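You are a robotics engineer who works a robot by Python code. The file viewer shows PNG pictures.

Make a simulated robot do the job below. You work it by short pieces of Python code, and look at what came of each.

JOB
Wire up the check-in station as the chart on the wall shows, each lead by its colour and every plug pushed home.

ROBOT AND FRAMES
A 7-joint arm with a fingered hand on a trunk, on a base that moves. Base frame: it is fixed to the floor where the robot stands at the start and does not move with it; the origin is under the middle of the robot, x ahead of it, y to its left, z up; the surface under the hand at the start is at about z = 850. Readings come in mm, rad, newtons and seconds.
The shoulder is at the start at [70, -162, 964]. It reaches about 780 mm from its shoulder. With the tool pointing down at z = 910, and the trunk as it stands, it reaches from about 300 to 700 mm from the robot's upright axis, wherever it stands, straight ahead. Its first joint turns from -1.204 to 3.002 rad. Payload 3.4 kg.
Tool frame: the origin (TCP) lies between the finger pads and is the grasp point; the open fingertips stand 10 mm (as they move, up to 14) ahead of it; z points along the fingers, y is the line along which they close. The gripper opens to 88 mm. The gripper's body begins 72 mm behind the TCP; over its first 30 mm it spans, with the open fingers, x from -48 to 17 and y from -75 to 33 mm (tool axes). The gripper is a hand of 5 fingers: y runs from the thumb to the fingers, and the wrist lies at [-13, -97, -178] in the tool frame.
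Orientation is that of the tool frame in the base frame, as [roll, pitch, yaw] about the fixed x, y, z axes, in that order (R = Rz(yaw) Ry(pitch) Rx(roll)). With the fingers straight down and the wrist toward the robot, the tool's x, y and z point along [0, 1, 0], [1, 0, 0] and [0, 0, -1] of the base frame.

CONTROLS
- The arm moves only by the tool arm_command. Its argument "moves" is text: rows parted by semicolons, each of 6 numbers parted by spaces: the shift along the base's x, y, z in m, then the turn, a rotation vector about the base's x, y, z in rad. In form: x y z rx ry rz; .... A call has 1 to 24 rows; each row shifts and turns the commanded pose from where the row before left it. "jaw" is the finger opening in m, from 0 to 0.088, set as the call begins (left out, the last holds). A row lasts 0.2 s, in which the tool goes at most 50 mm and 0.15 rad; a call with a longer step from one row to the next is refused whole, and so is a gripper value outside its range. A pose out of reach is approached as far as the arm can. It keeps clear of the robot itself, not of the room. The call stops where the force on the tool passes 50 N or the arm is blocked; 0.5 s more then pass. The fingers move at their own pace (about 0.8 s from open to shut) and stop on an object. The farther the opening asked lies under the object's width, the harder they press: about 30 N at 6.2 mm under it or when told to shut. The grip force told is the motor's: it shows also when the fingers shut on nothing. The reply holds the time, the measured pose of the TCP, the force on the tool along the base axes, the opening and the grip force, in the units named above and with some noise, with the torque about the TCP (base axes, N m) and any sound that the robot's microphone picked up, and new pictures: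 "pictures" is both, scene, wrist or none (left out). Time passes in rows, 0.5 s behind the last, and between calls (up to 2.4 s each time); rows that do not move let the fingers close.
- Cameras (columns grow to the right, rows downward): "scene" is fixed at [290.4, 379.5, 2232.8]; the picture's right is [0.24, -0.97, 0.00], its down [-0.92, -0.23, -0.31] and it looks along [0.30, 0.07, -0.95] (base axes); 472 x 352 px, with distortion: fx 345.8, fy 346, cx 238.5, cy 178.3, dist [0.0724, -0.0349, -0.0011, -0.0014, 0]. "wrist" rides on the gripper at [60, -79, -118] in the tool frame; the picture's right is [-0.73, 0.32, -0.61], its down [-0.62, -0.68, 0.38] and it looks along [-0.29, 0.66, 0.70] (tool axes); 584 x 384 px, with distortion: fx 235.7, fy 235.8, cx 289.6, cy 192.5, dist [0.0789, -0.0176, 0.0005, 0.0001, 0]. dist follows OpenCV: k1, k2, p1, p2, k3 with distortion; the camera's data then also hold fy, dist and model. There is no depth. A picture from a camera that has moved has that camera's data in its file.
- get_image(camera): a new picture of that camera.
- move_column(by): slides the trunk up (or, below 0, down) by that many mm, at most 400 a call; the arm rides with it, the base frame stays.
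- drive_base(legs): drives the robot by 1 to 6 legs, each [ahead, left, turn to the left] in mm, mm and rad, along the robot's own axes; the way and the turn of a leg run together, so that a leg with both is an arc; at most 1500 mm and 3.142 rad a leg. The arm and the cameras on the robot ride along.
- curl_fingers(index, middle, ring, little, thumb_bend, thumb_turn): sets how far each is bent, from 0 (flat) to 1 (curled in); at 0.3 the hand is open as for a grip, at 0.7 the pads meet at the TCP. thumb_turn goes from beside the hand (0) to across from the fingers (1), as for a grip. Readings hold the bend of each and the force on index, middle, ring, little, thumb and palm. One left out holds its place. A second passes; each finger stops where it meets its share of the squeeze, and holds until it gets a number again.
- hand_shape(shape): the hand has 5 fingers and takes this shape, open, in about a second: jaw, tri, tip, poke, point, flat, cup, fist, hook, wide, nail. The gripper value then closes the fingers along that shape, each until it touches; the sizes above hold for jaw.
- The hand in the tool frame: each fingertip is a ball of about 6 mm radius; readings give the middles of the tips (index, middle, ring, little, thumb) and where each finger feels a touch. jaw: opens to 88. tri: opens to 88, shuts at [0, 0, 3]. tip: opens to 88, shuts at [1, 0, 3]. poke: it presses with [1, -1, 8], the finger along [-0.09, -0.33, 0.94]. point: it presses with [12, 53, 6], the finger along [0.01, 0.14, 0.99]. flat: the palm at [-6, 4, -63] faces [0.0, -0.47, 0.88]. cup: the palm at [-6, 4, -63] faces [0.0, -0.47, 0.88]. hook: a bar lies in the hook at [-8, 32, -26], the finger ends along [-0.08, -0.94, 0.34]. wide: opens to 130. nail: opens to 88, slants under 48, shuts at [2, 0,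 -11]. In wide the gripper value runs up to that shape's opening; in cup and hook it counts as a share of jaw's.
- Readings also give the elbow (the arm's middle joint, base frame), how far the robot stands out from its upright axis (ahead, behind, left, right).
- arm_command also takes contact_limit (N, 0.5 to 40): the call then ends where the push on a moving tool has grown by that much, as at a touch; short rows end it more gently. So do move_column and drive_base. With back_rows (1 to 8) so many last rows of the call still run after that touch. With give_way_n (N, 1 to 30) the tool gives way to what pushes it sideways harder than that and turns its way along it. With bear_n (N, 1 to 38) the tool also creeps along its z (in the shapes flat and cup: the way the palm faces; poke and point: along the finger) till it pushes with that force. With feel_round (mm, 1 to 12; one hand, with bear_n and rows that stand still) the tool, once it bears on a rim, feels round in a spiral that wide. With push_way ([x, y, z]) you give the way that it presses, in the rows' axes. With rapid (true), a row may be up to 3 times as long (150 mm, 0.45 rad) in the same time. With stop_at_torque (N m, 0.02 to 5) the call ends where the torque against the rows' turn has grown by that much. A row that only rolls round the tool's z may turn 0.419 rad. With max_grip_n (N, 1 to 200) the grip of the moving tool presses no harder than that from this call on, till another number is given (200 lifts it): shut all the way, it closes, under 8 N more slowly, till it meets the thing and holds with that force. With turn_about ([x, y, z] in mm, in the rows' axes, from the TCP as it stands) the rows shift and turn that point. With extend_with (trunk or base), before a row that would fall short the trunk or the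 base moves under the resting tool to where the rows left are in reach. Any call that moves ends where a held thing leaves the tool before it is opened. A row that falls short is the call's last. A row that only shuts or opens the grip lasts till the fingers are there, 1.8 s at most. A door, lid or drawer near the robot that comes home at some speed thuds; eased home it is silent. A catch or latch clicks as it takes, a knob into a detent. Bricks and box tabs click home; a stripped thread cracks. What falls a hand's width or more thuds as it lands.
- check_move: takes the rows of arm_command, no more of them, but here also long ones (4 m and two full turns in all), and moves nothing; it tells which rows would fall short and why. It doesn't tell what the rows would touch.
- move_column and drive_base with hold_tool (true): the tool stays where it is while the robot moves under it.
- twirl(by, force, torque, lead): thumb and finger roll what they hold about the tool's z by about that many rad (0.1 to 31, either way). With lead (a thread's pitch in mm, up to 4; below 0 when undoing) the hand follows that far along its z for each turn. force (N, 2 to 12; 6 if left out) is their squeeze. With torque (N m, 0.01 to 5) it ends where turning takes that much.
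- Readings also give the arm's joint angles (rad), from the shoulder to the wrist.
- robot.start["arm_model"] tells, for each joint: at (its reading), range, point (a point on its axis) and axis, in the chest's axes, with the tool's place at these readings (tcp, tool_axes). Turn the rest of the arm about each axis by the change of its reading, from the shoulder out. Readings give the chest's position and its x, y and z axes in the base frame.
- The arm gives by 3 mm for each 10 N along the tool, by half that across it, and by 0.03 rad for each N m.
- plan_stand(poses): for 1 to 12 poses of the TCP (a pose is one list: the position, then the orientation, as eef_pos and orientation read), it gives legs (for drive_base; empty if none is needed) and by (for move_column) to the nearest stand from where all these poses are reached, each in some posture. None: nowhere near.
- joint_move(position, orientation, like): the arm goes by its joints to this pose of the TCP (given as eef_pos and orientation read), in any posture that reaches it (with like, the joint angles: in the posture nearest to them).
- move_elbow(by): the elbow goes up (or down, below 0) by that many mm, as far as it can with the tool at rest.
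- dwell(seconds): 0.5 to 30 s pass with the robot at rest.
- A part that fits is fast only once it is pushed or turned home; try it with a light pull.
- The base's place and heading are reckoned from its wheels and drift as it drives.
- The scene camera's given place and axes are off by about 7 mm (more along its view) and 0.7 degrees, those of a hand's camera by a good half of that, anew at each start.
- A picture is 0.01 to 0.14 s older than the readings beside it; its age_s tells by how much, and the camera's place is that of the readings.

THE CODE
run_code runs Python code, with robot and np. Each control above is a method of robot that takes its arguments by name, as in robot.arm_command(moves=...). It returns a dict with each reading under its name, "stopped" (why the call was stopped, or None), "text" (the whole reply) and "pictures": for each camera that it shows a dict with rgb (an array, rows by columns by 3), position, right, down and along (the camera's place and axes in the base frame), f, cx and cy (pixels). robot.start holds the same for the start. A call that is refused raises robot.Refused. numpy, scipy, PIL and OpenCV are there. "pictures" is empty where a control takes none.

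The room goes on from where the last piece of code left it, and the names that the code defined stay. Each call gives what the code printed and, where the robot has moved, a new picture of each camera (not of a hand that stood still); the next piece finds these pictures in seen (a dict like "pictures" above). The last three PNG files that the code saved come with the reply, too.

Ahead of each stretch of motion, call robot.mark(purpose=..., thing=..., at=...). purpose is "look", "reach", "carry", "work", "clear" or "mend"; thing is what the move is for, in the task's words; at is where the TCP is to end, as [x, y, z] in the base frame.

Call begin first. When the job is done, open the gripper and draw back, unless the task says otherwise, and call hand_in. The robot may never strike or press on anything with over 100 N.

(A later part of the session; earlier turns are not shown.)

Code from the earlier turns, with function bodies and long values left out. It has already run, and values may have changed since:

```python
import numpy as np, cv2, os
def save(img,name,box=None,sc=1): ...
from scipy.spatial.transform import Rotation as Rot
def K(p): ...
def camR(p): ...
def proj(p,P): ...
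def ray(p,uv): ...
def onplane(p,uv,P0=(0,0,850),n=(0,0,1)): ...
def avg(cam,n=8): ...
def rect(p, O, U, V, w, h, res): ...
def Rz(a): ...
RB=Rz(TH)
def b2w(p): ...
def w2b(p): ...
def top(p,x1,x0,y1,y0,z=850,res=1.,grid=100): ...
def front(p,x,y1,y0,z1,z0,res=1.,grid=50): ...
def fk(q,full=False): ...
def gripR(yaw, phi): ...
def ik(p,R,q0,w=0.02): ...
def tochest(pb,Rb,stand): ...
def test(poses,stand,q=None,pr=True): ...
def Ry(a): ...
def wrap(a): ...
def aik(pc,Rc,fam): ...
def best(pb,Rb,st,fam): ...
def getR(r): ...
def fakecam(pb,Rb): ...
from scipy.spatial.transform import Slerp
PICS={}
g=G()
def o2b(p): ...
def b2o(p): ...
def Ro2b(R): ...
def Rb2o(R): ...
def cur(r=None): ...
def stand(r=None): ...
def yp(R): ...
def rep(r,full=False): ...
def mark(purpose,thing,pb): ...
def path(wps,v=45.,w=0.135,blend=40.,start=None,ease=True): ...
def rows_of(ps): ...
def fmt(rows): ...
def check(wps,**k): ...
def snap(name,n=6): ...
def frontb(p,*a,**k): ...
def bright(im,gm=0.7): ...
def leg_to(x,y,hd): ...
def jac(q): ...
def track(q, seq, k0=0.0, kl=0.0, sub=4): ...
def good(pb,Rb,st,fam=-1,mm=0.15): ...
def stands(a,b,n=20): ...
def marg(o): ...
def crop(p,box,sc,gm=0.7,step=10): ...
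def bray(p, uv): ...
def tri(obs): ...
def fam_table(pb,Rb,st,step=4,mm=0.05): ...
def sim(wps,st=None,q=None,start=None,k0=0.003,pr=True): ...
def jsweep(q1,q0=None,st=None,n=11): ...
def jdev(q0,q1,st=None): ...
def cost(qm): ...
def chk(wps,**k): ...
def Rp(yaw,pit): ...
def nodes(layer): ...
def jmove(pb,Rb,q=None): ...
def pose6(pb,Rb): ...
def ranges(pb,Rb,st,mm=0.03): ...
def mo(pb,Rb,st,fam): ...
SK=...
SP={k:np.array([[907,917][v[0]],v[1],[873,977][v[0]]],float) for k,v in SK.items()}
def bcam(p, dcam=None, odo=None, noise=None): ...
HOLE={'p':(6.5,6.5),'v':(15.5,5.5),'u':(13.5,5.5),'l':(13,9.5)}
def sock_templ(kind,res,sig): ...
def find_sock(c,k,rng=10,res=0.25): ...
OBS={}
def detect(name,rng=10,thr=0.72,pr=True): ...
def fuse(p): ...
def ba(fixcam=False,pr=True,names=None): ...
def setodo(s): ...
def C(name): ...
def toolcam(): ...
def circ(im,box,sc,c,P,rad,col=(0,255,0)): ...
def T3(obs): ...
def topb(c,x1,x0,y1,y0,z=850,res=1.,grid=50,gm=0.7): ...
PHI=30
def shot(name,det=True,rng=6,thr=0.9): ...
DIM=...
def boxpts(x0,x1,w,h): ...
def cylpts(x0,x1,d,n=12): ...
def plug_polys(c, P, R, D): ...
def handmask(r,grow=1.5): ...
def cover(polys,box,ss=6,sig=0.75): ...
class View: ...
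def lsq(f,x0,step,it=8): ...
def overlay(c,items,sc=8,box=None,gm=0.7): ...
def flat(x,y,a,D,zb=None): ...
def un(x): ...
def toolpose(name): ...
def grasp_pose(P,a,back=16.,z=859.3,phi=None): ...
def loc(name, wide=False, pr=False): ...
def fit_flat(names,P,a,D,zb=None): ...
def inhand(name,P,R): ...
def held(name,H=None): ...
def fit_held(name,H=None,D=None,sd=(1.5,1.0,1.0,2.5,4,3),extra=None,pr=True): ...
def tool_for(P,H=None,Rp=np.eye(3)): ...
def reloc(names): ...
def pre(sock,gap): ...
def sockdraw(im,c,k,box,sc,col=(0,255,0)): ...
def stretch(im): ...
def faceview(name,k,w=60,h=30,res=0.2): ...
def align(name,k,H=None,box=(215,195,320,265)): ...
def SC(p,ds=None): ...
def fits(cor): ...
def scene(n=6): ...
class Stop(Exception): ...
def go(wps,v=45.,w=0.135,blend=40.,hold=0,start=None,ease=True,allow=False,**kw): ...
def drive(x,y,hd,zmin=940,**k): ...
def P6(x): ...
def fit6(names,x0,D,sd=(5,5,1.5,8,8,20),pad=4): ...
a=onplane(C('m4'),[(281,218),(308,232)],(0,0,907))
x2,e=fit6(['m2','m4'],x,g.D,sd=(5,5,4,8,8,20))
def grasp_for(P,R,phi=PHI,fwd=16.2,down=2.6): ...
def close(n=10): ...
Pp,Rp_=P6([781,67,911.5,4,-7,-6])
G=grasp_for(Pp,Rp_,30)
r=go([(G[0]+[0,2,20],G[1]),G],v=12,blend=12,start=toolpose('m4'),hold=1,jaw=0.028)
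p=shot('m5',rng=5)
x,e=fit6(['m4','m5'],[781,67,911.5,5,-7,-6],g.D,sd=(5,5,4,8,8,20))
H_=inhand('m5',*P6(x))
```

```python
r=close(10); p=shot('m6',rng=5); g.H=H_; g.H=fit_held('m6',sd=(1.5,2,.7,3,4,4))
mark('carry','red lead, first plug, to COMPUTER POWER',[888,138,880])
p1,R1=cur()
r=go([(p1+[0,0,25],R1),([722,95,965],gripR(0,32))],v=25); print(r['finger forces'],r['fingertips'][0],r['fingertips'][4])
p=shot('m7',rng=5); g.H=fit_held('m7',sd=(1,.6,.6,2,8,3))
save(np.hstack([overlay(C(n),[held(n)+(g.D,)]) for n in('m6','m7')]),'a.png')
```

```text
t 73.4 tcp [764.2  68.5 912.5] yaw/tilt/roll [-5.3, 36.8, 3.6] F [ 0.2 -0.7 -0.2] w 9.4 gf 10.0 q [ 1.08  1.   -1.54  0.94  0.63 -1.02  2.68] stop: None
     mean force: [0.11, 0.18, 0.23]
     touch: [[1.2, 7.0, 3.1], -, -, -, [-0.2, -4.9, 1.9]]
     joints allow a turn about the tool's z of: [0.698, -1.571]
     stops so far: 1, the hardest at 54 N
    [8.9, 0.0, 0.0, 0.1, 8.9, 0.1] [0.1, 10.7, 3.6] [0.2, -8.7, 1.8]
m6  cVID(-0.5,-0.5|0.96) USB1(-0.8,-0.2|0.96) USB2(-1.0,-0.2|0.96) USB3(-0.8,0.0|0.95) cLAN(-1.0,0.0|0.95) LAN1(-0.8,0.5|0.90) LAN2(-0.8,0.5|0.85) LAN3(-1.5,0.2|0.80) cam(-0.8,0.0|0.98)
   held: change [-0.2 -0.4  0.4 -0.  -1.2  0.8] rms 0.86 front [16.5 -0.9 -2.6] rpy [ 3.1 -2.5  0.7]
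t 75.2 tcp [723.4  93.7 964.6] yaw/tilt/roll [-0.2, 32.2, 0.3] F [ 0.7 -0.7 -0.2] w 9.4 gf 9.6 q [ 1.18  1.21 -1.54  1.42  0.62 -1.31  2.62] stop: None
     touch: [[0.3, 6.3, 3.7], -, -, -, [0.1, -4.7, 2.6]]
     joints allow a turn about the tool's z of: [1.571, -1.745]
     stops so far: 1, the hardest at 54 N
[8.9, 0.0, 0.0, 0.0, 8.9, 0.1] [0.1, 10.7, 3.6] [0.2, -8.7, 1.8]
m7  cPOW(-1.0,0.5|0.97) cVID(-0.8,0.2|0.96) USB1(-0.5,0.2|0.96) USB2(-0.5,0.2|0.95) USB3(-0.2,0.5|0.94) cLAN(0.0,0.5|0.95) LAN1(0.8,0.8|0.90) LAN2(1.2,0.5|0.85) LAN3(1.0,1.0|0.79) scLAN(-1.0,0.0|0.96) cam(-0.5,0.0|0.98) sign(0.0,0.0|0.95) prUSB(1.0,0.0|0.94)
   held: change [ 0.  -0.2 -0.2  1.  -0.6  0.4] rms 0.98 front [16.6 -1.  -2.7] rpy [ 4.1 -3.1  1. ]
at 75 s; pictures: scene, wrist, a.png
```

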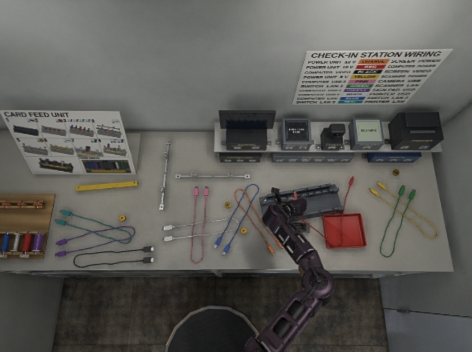

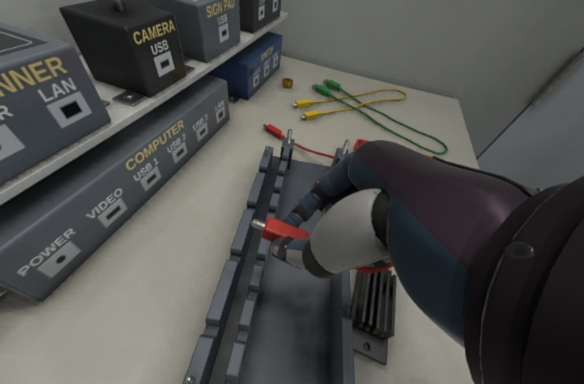

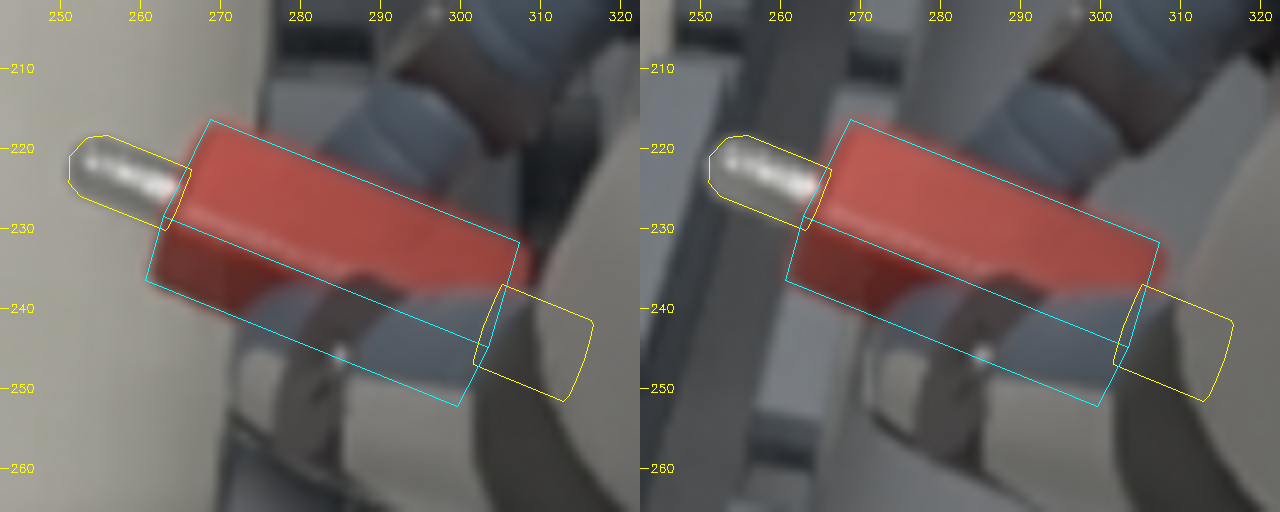

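```python
def sock_px(name,k,H=None,useplug=True):
    # image-space fit of a socket plate, also at grazing angles
    c=C(name); P=SP[k]; w,h=HOLE[SK[k][2]]
    rq=lambda a,b0,b1:proj(c,P+np.array([[0,a,b1],[0,-a,b1],[0,-a,b0],[0,a,b0]]))
    t=np.arange(16)*np.pi/8
    hole=proj(c,P+np.c_[0*t,w/2*np.cos(t),w/2*np.sin(t)]) if SK[k][2]=='p' else rq(w/2,-h/2,h/2)
    plate=rq(14,-10,10); reg=rq(19,-16,9.5)
    if np.isnan(reg).any() or reg.min()<4 or reg[:,0].max()>579 or reg[:,1].max()>379: return None
    b=[max(0,int(reg[:,0].min())-6),max(0,int(reg[:,1].min())-6),min(584,int(reg[:,0].max())+7),min(384,int(reg[:,1].max())+7)]
    ex=handmask(PICS[name]['r'])[b[1]:b[3],b[0]:b[2]]>0
    if useplug: ex|=cv2.dilate((cover(plug_polys(c,*held(name,H),g.D),b).sum(0)>0.05).astype(np.uint8),np.ones((3,3)))>0
    I=c['rgb'][b[1]:b[3],b[0]:b[2]].mean(2)
    def cost(d,m):
        cv=cover([('a',plate+d),('b',hole+d)],b)[:,m].T; v,u=np.nonzero(m); A=np.c_[cv,np.ones(len(u)),(u-u.mean())/20,(v-v.mean())/20]
        x=np.linalg.lstsq(A,I[m],rcond=None)[0]; r_=A@x-I[m]; 
        return r_,(1-r_.var()/I[m].var() if x[0]>0 and x[1]<x[0] else 0)
    mk=lambda d:(cover([('a',reg+d)],b)[0]>0.5)&~ex
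    if mk(np.zeros(2)).sum()<60: return None
    cand=[(cost(np.array([a,e]),mk(np.array([a,e])))[1],a,e) for a in np.arange(-4,4.1,1) for e in np.arange(-4,4.1,1)]
    d=np.array(max(cand)[1:],float); m=mk(d)
    d,_=lsq(lambda d,rb:cost(d,m)[0],d,[.3,.3]); return proj(c,P)[0]+d,d,cost(d,m)[1]
def level(H):
    # ignore the plug's fitted roll
    G0=gripR(0,PHI); e=Rot.from_matrix(G0@H[1]).as_euler('xyz'); e[0]=0
    return H[0],G0.T@Rot.from_euler('xyz',e).as_matrix()
def servo(name,k,others=(),sd=(1,.6,.6,1.5,8,2)):
    loc(name); H=fit_held(name,g.H0,sd=sd); g.H=H; s=''
    for a in (k,)+tuple(others):
        o=sock_px(name,a,H)
        if o:
            s+=' %s d%s R2 %.2f'%(a,o[1].round(1),o[2])
            if o[2]>0.6: OBS.setdefault(name,{})[a]=o[0]
    print('  ',s); loc(name,pr=True); return align(name,k,H)
g.H0=level(g.H); g.H=g.H0
r=drive(181,474,20)
p=shot('m8',rng=8); reloc(['m8'])
Tp=pre('cPOW',6); print(Tp[0],yp(Tp[1]))
wps=[(Tp[0]+[-8,0,40],Tp[1]),(Tp[0]+[-6,0,0],Tp[1]),Tp]
r=go(wps,v=25,blend=20,hold=1,start=toolpose('m8')); print(r['finger forces'],r['fingertips'][0],r['fingertips'][4],np.round(stand()))
p=shot('m9',det=False); OBS['m9']={}; save(servo('m9','cPOW',('cVID','scPOW','scLAN')),'a.png')
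```

```text
t 76.9 tcp [844.3 139.  963.5] yaw/tilt/roll [-0.0, 32.2, 0.4] F [-0.7 -0.3 -0.6] w 9.4 gf 10.0 q [ 1.18  1.21 -1.54  1.42  0.62 -1.31  2.62] stop: None
     touch: [[-0.5, 6.6, 2.7], -, -, -, [-0.9, -5.0, 2.2]]
     stops so far: 1, the hardest at 54 N
   stand [ 179.8  475.7   19.9 1254.2]
m8  cPOW(-1.8,-0.5|0.89) cVID(-2.0,-1.2|0.82) USB1(-2.0,-1.0|0.73) scPOW(-1.8,-0.5|0.96) scLAN(-2.2,-0.8|0.96) cam(-2.5,-0.8|0.95)
   odo -0.17 [2.9 5.5 0. ] rms 0.19
[872.81056445 139.87282603 879.20245094] (np.float64(-1.0), np.float64(26.9), np.float64(-0.1))
t 78.9 tcp [873.  139.1 878.9] yaw/tilt/roll [-1.1, 27.0, 0.1] F [-0.6 -0.2  1. ] w 9.5 gf 10.2 q [ 1.07  0.94 -1.52  0.92  0.68 -1.12  2.48] stop: None
     touch: [[0.0, 7.2, 3.6], -, -, -, [-0.1, -4.3, 1.8]]
     joints allow a turn about the tool's z of: [0.524, -1.571]
     stops so far: 1, the hardest at 54 N
[8.8, 0.0, 0.1, 0.0, 8.7, 0.0] [0.1, 10.7, 3.6] [0.2, -8.7, 1.8] [ 180.  477.   20. 1246.]
   held: change [-0.1  0.1 -0.1  1.7  0.9  1.2] rms 0.86 front [16.5 -0.6 -3. ] rpy [ 1.6 -2.2  2.2]
    cPOW d[-0.1  0.1] R2 0.88 cVID d[-0.1  0.1] R2 0.96
   loc m9 [-0.  -0.   0.1] [0.01 0.   0.  ] rms 0.07
   tip - socket [-6.2  0.5 -0.8] rpy [1.8 0.8 1.1]
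at 79 s; pictures: scene, wrist, a.png
```

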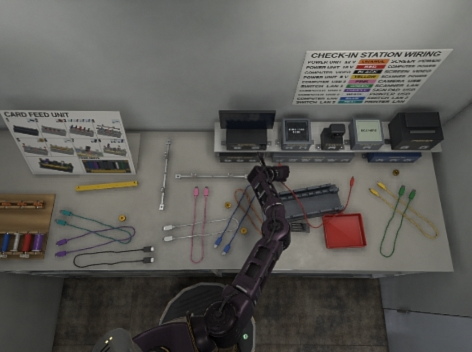

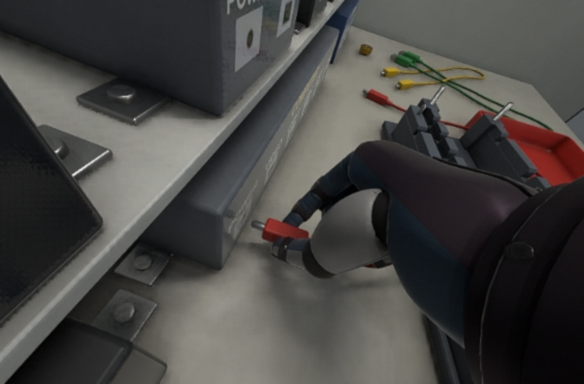

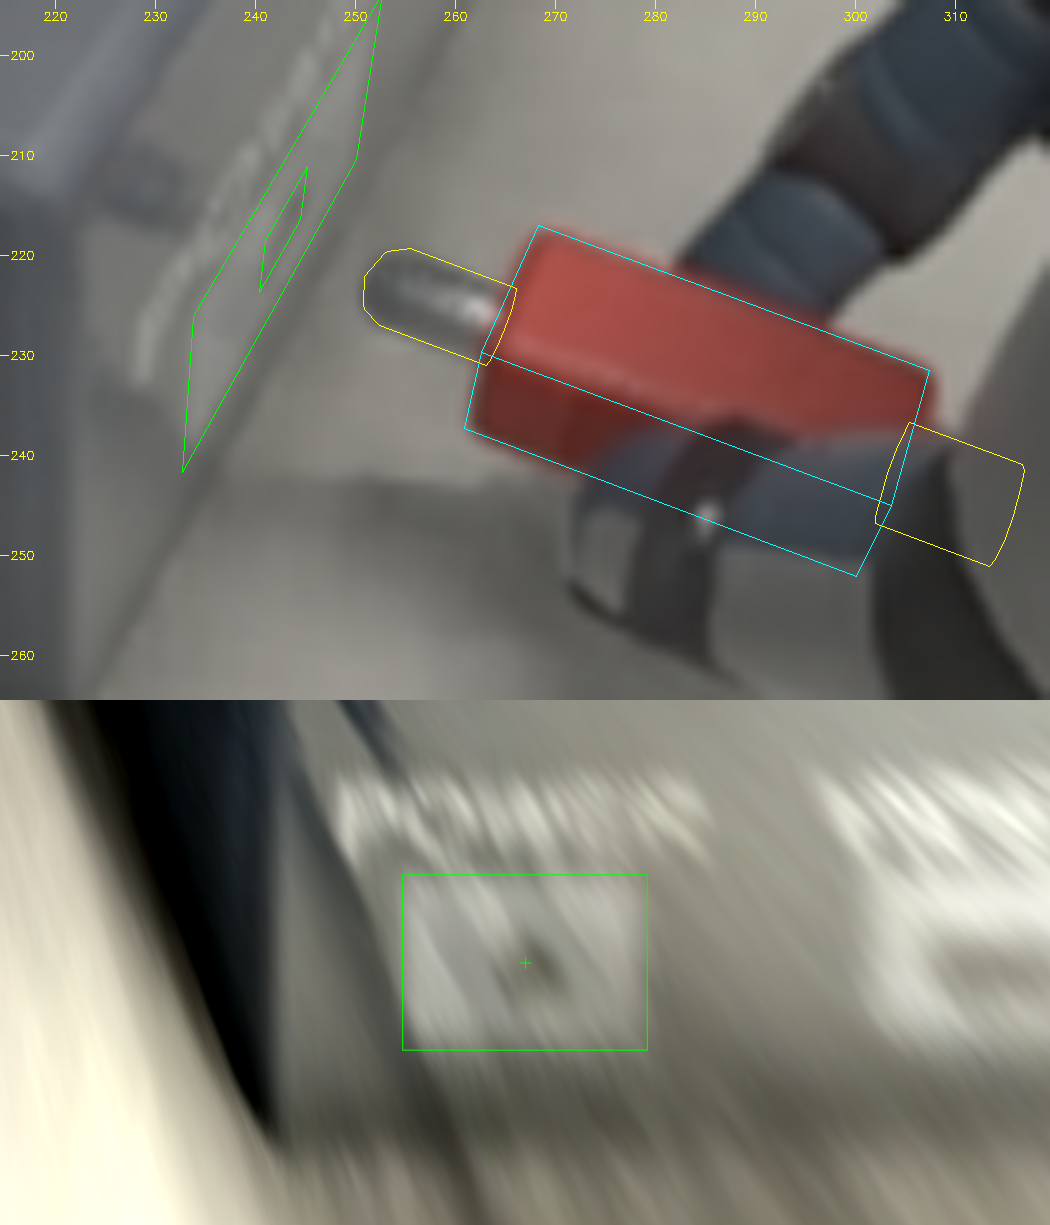

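```python
def rel(steps,**kw):
    # steps: list of bench-frame shifts in mm
    M=RB@Rz(-g.dth); r=rep(robot.arm_command(moves=fmt([np.r_[M@np.array(s,float)/1000,0,0,0] for s in steps]),**kw))
    print('   ',r['finger forces'],r['fingertips'][0],r['fingertips'][4]); return r
mark('work','red lead, first plug, into COMPUTER POWER',[889,139,880])
r=rel([[2,-0.5,0.8],[2,0,0]]+[[1.5,0,0]]*8,contact_limit=4)
p=shot('m10',det=False); OBS['m10']={}; save(servo('m10','cPOW',('cVID',),sd=(3,.6,.6,1.5,8,4)),'a.png')
```

```text
t 81.1 tcp [882.1 138.9 880.2] yaw/tilt/roll [-1.1, 27.0, 0.0] F [-3.1 -0.1 -0.5] w 9.7 gf 9.7 q [ 1.08  0.9  -1.51  0.83  0.69 -1.09  2.44] stop: stopped in row 9: the force on the tool changed by as much as was asked; the commanded pose now lies on the row's line, as far along as the tool got
     touch: [[1.9, 7.1, 3.2], -, -, -, [1.1, -4.7, 1.7]]
     joints allow a turn about the tool's z of: [0.349, -1.571]
     stops so far: 1, the hardest at 54 N
     stopped in row 9: the force on the tool changed by as much as was asked; the commanded pose now lies on the row's line, as far along as the tool got
    [8.9, 0.0, 0.0, 0.0, 8.5, 0.1] [1.8, 11.1, 3.5] [0.2, -8.7, 1.8]
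   held: change [ 0.3  0.3 -0.2  0.7  6.2 -1. ] rms 0.77 front [16.9 -0.9 -4.3] rpy [0.7 3.1 0. ]
    cPOW d[-0.6 -0.5] R2 0.86 cVID d[-0.5  0.2] R2 0.94
   loc m10 [-0.4  0.3  0.3] [ 0.03 -0.02 -0.01] rms 0.92
   tip - socket [ 2.8 -0.2 -0.9] rpy [ 0.8  6.1 -1. ]
at 81 s; pictures: scene, wrist, a.png
```

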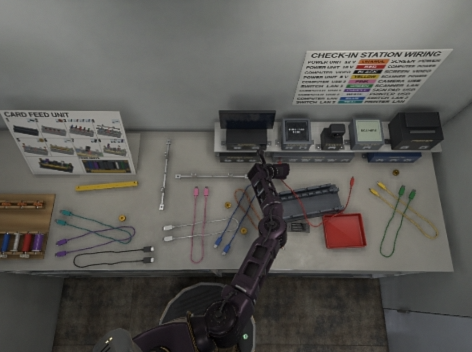

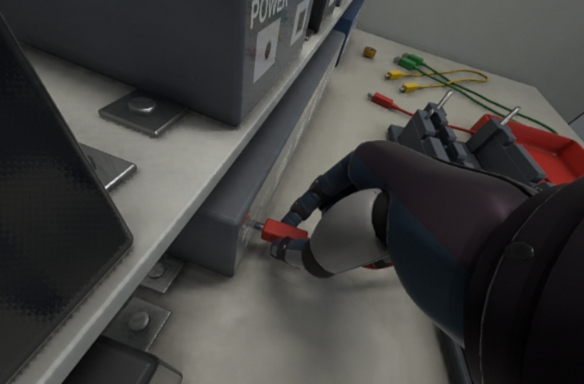

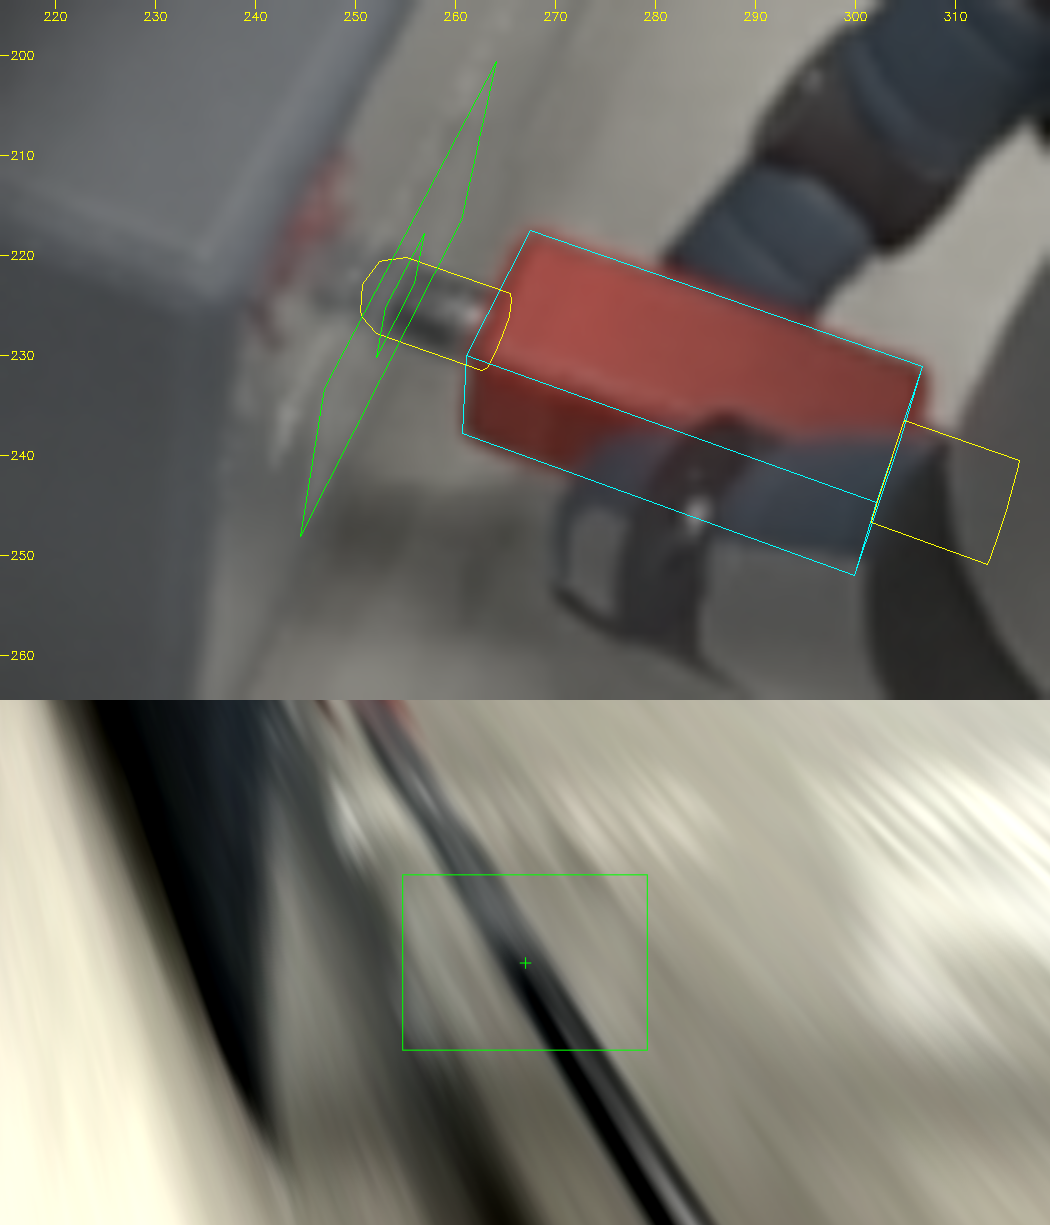

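```python
r=rel([[1,0,0]]*12,contact_limit=7)
p=shot('m11',det=False); OBS['m11']={}
def depthview(name,k,box=(225,195,330,265)):
    H=fit_held(name,g.H0,D=dict(g.D,tl=3),sd=(3,.8,.8,1.5,4,4)); c=C(name); P,R=held(name,H); print('   front - socket',(P-SP[k]).round(1))
    im=crop(c,box,10); sockdraw(im,c,k,box,10); return im
save(depthview('m11','cPOW'),'a.png')
```

```text
t 83.2 tcp [886.1 137.9 881.1] yaw/tilt/roll [-1.2, 27.0, 0.2] F [-3.1  0.1 -1.3] w 9.7 gf 10.6 q [ 1.08  0.88 -1.5   0.79  0.69 -1.08  2.42] stop: stopped in row 8: the force on the tool changed by as much as was asked; the commanded pose now lies on the row's line, as far along as the tool got
     touch: [[2.0, 6.3, 1.2], -, -, -, [0.8, -4.8, 2.1]]
     joints allow a turn about the tool's z of: [0.349, -1.396]
     stops so far: 1, the hardest at 54 N
     stopped in row 8: the force on the tool changed by as much as was asked; the commanded pose now lies on the row's line, as far along as the tool got
    [8.3, 0.1, 0.1, 0.0, 8.2, 0.0] [2.7, 9.9, 2.0] [1.3, -8.2, 2.3]
   held: change [-2.   0.2 -0.2  0.1  1.8  1.7] rms 0.81 front [14.6 -0.4 -3.5] rpy [-0.  -1.3  2.7]
   front - socket [-5.2 -1.2  0.8]
at 83 s; pictures: scene, wrist, a.png
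```

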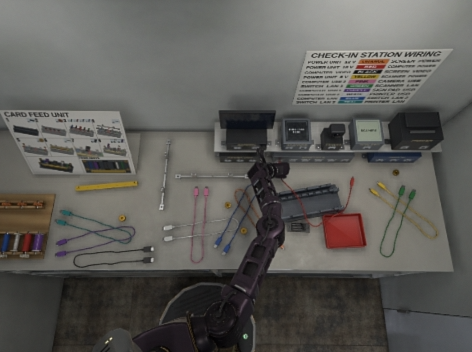

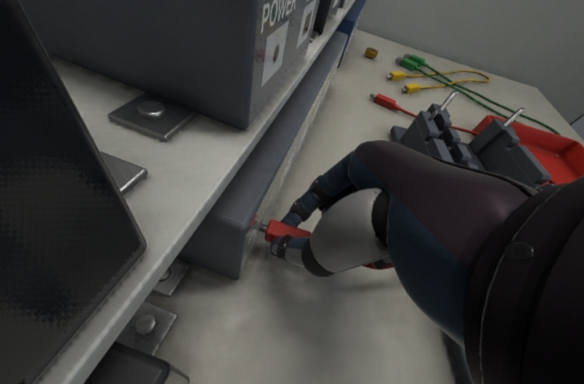

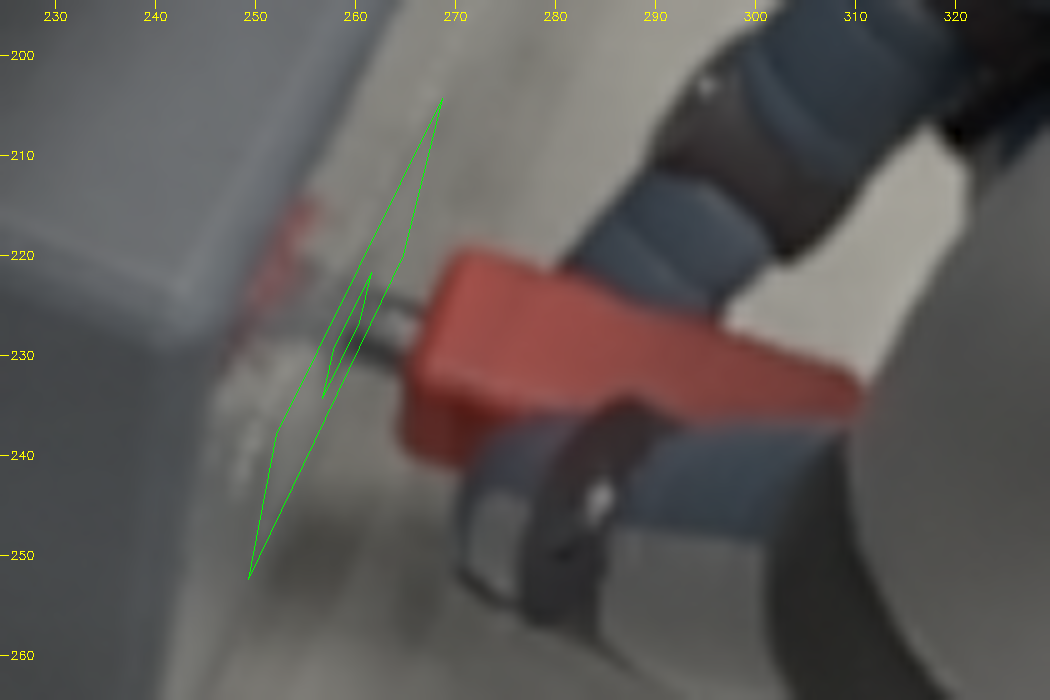

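```python
r=close(17)
r=rel([[1,0,0]]*10,contact_limit=13)
p=shot('m12',det=False); OBS['m12']={}; save(depthview('m12','cPOW'),'a.png')
```

```text
t 83.9 tcp [886.4 138.3 881.1] yaw/tilt/roll [-1.2, 27.0, 0.2] F [-2.5  0.6  0.7] w 9.3 gf 17.0 q [ 1.08  0.88 -1.5   0.79  0.69 -1.08  2.41] stop: None
     mean force: [-2.21, -1.02, 0.02]
     touch: [[1.4, 7.0, 1.8], -, -, -, [1.4, -5.2, 2.1]]
     joints allow a turn about the tool's z of: [0.349, -1.396]
     stops so far: 1, the hardest at 54 N
    [14.0, 0.0, 0.0, 0.0, 14.4, 0.0] [1.1, 7.8, 2.6] [1.3, -8.2, 2.3]
t 86.7 tcp [889.4 138.4 879.3] yaw/tilt/roll [-1.1, 26.9, 0.0] F [-9.8  0.9  0.6] w 9.0 gf 17.1 q [ 1.08  0.85 -1.49  0.72  0.7  -1.05  2.38] stop: stopped in row 10: the force on the tool changed by as much as was asked; the commanded pose now lies on the row's line, as far along as the tool got
     touch: [[1.3, 6.5, 2.2], -, -, -, [-1.3, -5.0, 1.6]]
     joints allow a turn about the tool's z of: [0.175, -1.396]
     stops so far: 1, the hardest at 54 N
     stopped in row 10: the force on the tool changed by as much as was asked; the commanded pose now lies on the row's line, as far along as the tool got
    [14.4, 0.0, 0.0, 0.0, 16.1, 0.0] [1.1, 7.8, 2.6] [-2.2, -7.8, 1.7]
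   held: change [-5.3  0.3 -0.3 -0.2  3.1  3. ] rms 0.88 front [11.3  0.  -4. ] rpy [-0.4  0.1  4.1]
   front - socket [-4.8 -0.8 -0.8]
at 87 s; pictures: scene, wrist, a.png
```

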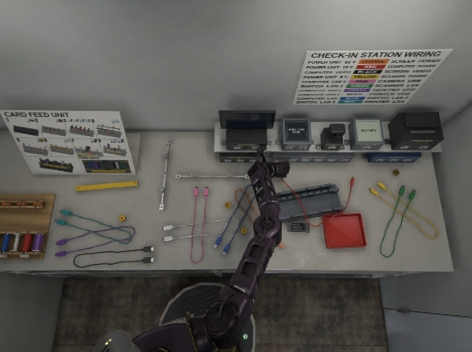

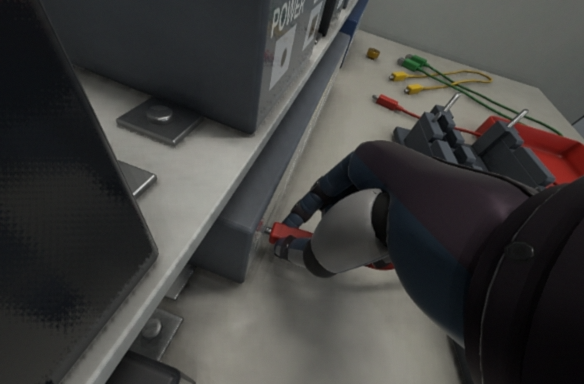

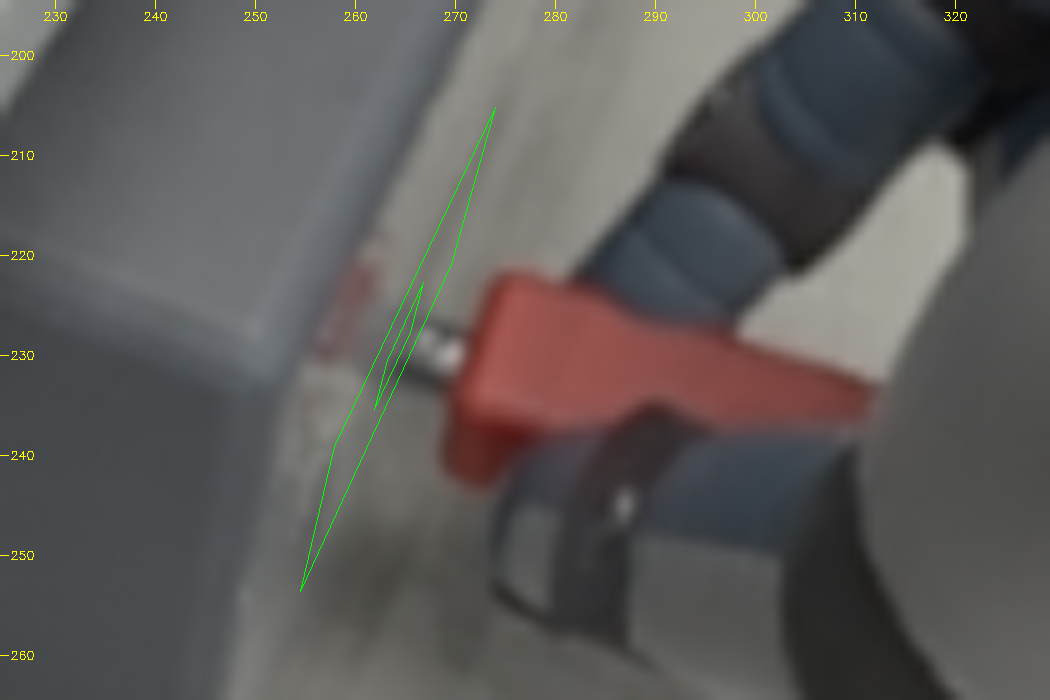

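```python
def turn(rv_deg,about,n=4,shift=(0,0,0),hold=2,**kw):
    p1,R1=cur(); Rr=Rot.from_rotvec(np.radians(rv_deg)).as_matrix(); about=np.array(about,float)
    T=(about+Rr@(p1-about)+shift,Rr@R1)
    ps=path([T],v=1e3,w=1e3,ease=False); sl=Slerp([0,1],Rot.from_matrix([R1,T[1]]))
    ps=[(p1+(T[0]-p1)*t,sl(t)) for t in np.linspace(0,1,n+1)]
    r=rep(robot.arm_command(moves=fmt(rows_of(ps)+[np.zeros(6)]*hold),**kw)); print('   ',r['finger forces'],r['fingertips'][0],r['fingertips'][4],'M',(Ro2b(np.eye(3))@r['moment']).round(3)); return r
r=turn([0,0,-6],SP['cPOW'],n=4)
p=shot('m13',det=False); OBS['m13']={}; save(depthview('m13','cPOW'),'a.png'); print(Rot.from_matrix(held('m13',fit_held('m13',g.H0,D=dict(g.D,tl=3),sd=(3,.8,.8,1.5,4,4),pr=False))[1]).as_euler('xyz',degrees=True))
```

```text
t 88.0 tcp [888.8 139.6 879.7] yaw/tilt/roll [-6.8, 26.9, -0.2] F [-9.   1.1 -0.2] w 7.4 gf 17.2 q [ 1.09  0.77 -1.47  0.6   0.71 -1.11  2.4 ] stop: None
     mean force: [-8.84, -1.32, 1.17]
     touch: [[0.8, 8.3, 2.5], -, -, -, [-1.0, -3.9, 1.8]]
     joints allow a turn about the tool's z of: [0.175, -1.571]
     stops so far: 1, the hardest at 54 N
    [14.5, 0.0, 0.0, 0.0, 15.7, 0.0] [0.9, 8.7, 3.1] [-1.0, -7.7, 1.8] M [ 0.012  0.048 -0.01 ]
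   held: change [-5.  -0.2 -0.   0.1  2.   3.7] rms 0.93 front [11.6 -0.4 -3.4] rpy [-0.1 -1.1  4.7]
   front - socket [-5.  -0.2  0.1]
[-0.05833994  1.99643389 -2.16021031]
at 88 s; pictures: scene, wrist, a.png
```

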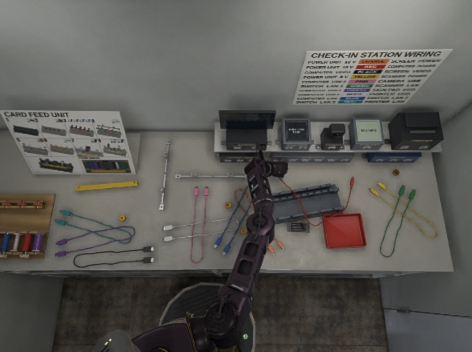

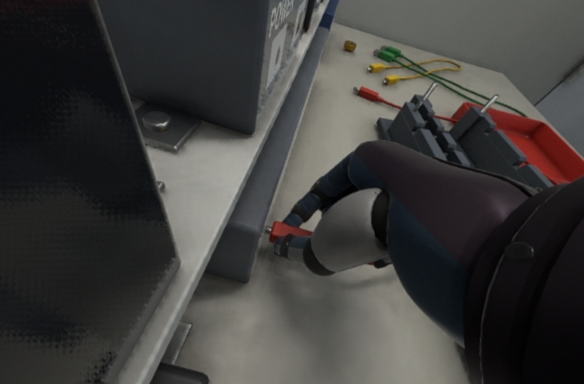

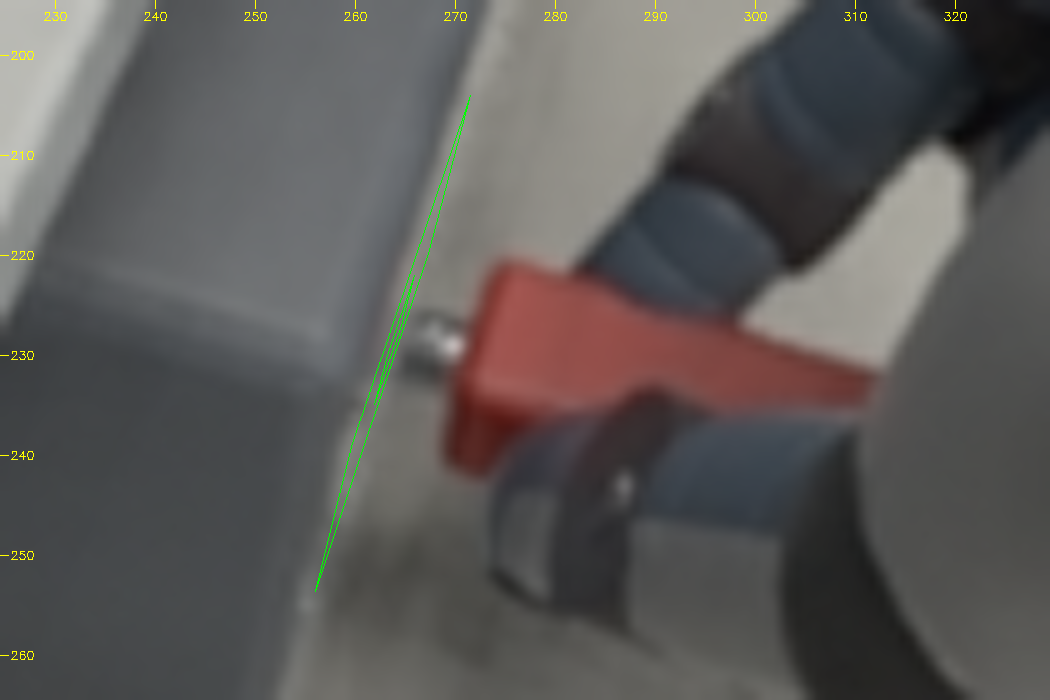

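```python
r=turn([0,0,5],SP['cPOW'],n=3,shift=(-3,0,0),hold=3)
p=shot('m14',det=False); OBS['m14']={}; a=depthview('m14','cPOW')
r=rel([[-1,0,0]]*3+[[0,0,0]]*3)
p=shot('m15',det=False); OBS['m15']={}; b=depthview('m15','cPOW'); save(np.vstack([a,b]),'a.png')
```

```text
t 89.3 tcp [887.7 140.1 880.5] yaw/tilt/roll [-2.1, 26.6, -0.0] F [-4.4  1.8 -0.3] w 7.2 gf 17.2 q [ 1.08  0.85 -1.48  0.74  0.69 -1.08  2.4 ] stop: None
     mean force: [-4.0, -0.15, -0.37]
     touch: [[0.8, 6.7, 3.6], -, -, -, [0.7, -5.3, 1.8]]
     joints allow a turn about the tool's z of: [0.175, -1.571]
     stops so far: 1, the hardest at 54 N
    [13.9, 0.0, 0.1, 0.0, 15.0, 0.0] [0.9, 8.7, 3.1] [0.8, -8.3, 1.9] M [ 0.005 -0.022  0.04 ]
   held: change [-3.5  0.1 -0.1  0.4  1.   0.3] rms 0.81 front [13.1 -0.9 -3.3] rpy [ 0.4 -2.1  1.3]
   front - socket [-4.5  1.  -0.1]
t 90.6 tcp [885.8 141.  879.9] yaw/tilt/roll [-2.0, 26.7, -0.0] F [ 1.9  2.2 -0.2] w 7.2 gf 16.9 q [ 1.08  0.86 -1.48  0.76  0.68 -1.09  2.41] stop: None
     mean force: [0.5, 2.33, -0.06]
     touch: [[0.7, 7.1, 2.6], -, -, -, [1.3, -5.1, 1.4]]
     joints allow a turn about the tool's z of: [0.349, -1.571]
     stops so far: 1, the hardest at 54 N
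    [13.2, 0.0, 0.0, 0.0, 15.3, 0.0] [0.9, 8.7, 3.1] [3.0, -7.6, 2.2]
   held: change [-2.1  0.4 -0.3  0.7 -0.9 -1.3] rms 0.75 front [14.5 -1.  -2.9] rpy [ 0.7 -4.  -0.3]
   front - socket [-4.8  0.9  0.2]
at 91 s; pictures: scene, wrist, a.png
```

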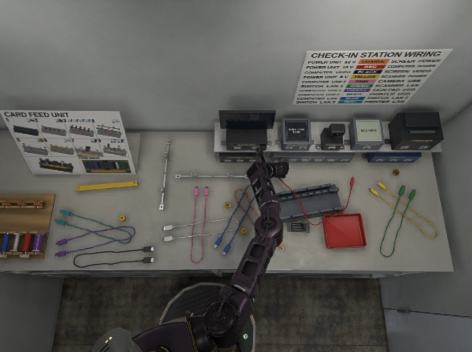

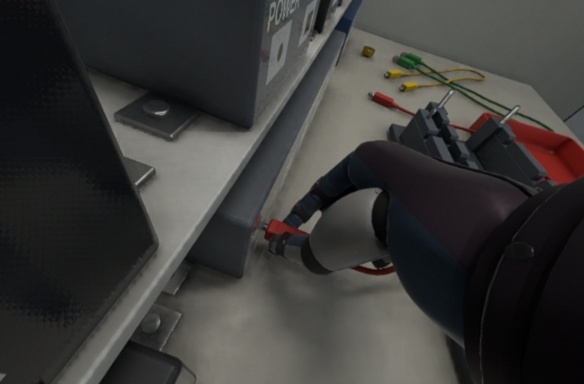

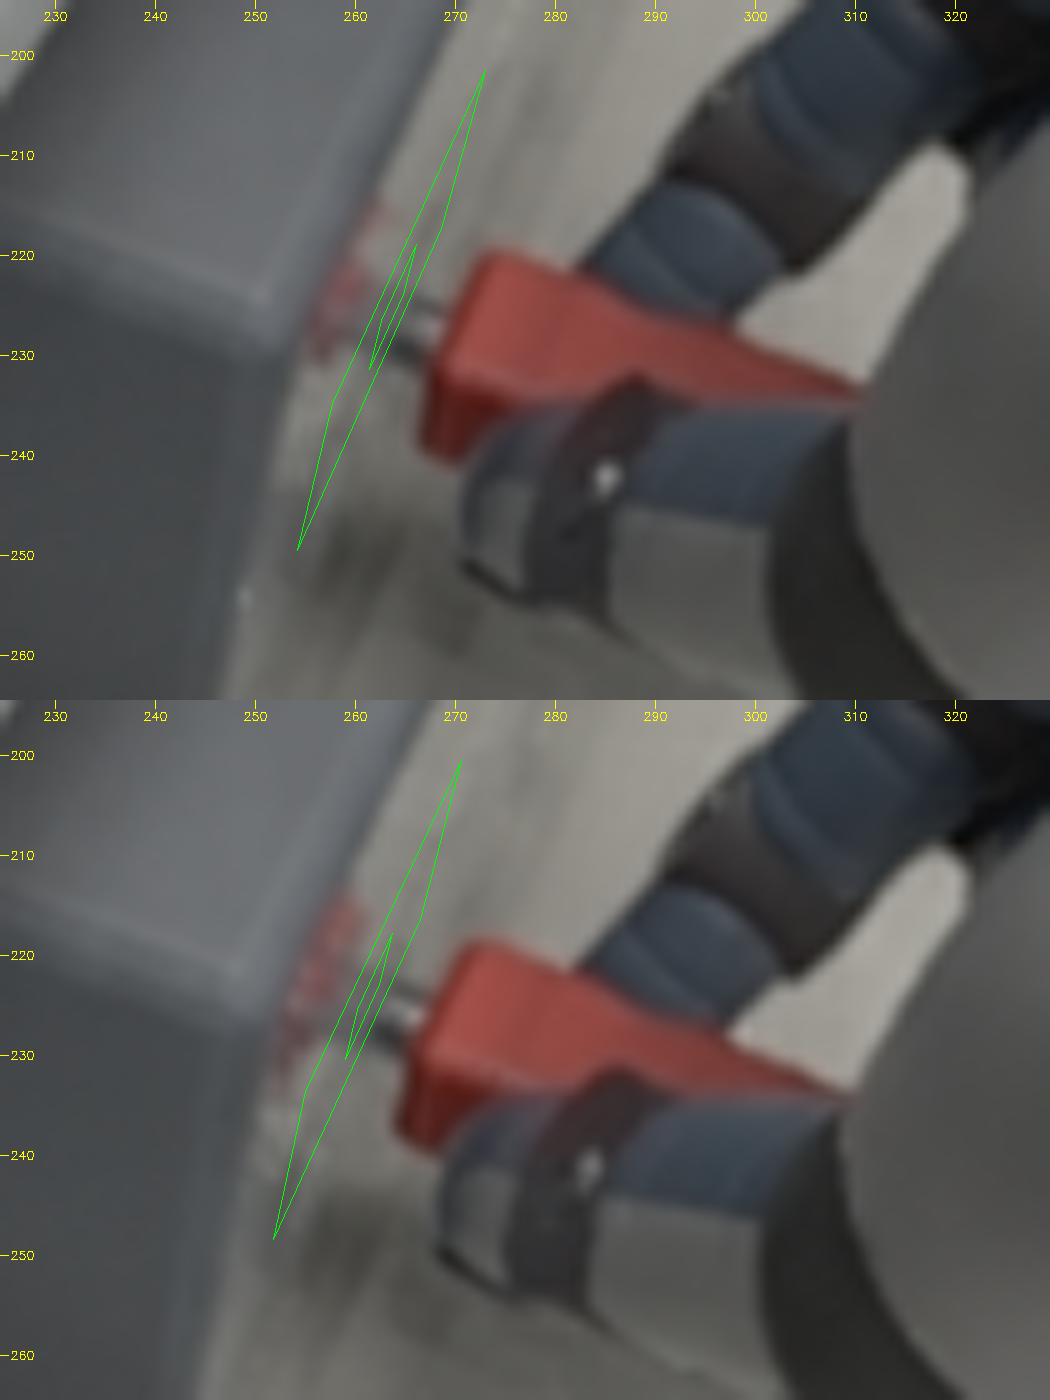

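```python
r=rel([[-1,0,0]]*3+[[0,0,0]]*3)
p=shot('m16',det=False); OBS['m16']={}; save(depthview('m16','cPOW'),'a.png')
```

```text
t 92.1 tcp [886.1 140.5 878.3] yaw/tilt/roll [-2.1, 26.8, 0.0] F [ 6.4  1.4 -0.3] w 7.8 gf 17.4 q [ 1.07  0.88 -1.48  0.79  0.68 -1.1   2.42] stop: None
     mean force: [4.86, 2.64, -0.86]
     touch: [[0.8, 6.4, 2.3], -, -, -, [3.6, -5.1, 3.2]]
     joints allow a turn about the tool's z of: [0.349, -1.571]
     stops so far: 1, the hardest at 54 N
    [13.3, 0.0, 0.1, 0.0, 15.2, 0.0] [1.3, 8.2, 1.6] [3.0, -7.6, 2.2]
   held: change [-0.9  0.3 -0.3  1.  -1.3 -1.4] rms 0.71 front [15.7 -1.  -2.7] rpy [ 1.1 -4.4 -0.3]
   front - socket [-4.2  0.5 -1.1]
at 92 s; pictures: scene, wrist, a.png
```

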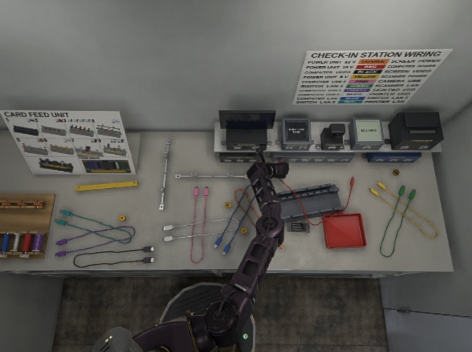

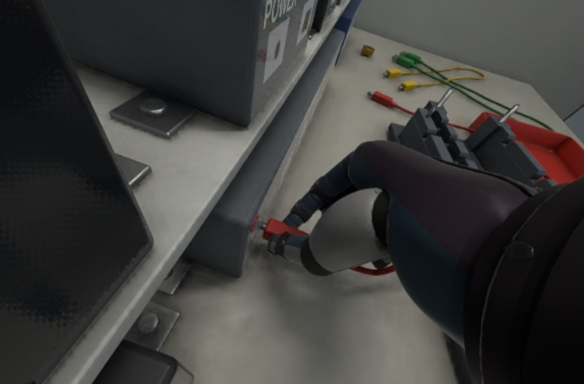

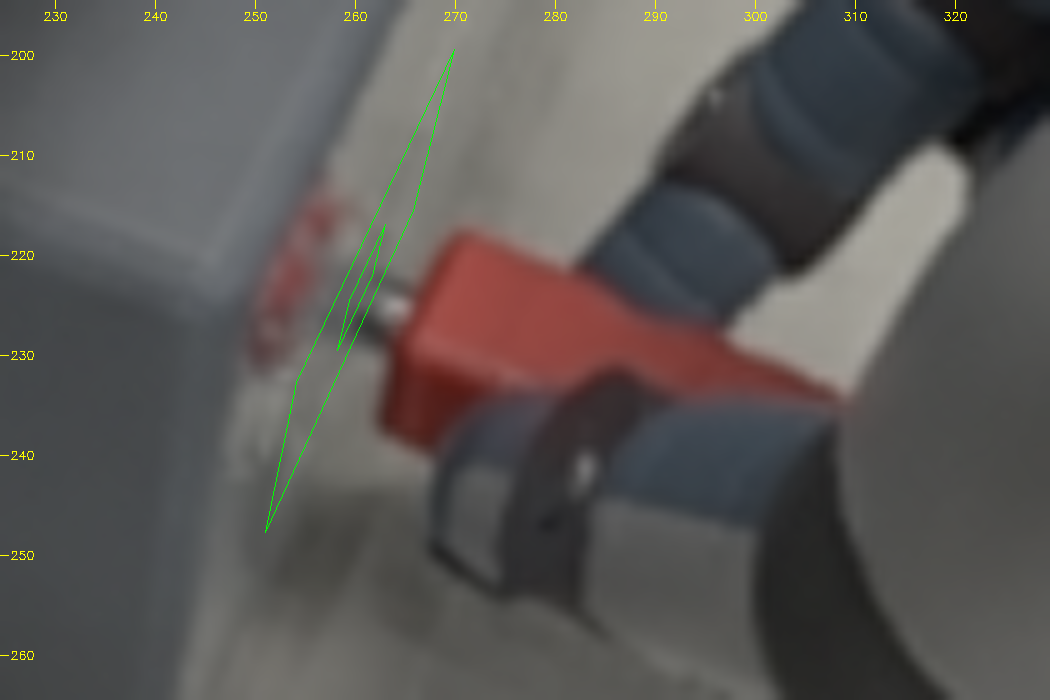

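```python
r=turn([0,0,1.5],SP['cPOW'],n=2,shift=(3,0,0),hold=1,jaw=0.0,max_grip_n=25)
r=rel([[1,0,0]]*18,contact_limit=23)
p=shot('m17',det=False); OBS['m17']={}; save(depthview('m17','cPOW'),'a.png')
```

```text
t 92.8 tcp [887.4 138.5 879.2] yaw/tilt/roll [-0.9, 26.7, 0.1] F [ 2.3  2.6 -0.1] w 7.4 gf 24.8 q [ 1.07  0.88 -1.48  0.79  0.68 -1.08  2.4 ] stop: None
     touch: [[1.3, 5.5, 2.0], -, -, -, [2.7, -6.0, 2.0]]
     joints allow a turn about the tool's z of: [0.349, -1.396]
     stops so far: 1, the hardest at 54 N
    [20.6, 0.0, 0.0, 0.0, 22.9, 0.1] [1.3, 8.2, 1.6] [2.1, -7.6, 2.5] M [-0.014  0.024  0.05 ]
t 96.7 tcp [897.3 137.1 882.1] yaw/tilt/roll [-0.8, 26.8, 0.1] F [-17.6   3.6   1.3] w 6.6 gf 24.5 q [ 1.09  0.78 -1.45  0.57  0.71 -1.    2.29] stop: None
     touch: [[1.5, 6.7, 2.0], -, -, -, [-8.5, -4.6, 1.9]]
     joints allow a turn about the tool's z of: [0.0, -1.396]
     stops so far: 1, the hardest at 54 N
    [19.4, 0.0, 0.0, 0.1, 25.9, 0.0] [1.1, 7.0, 2.5] [-8.6, -6.0, 1.1]
   held: change [-9.4 -0.3  0.1 -0.4 -7.3 -8.3] rms 1.20 front [ 6.9 -3.5 -1.3] rpy [  0.  -10.4  -7.3]
   front - socket [-0.7 -4.7  4.3]
at 97 s; pictures: scene, wrist, a.png
```

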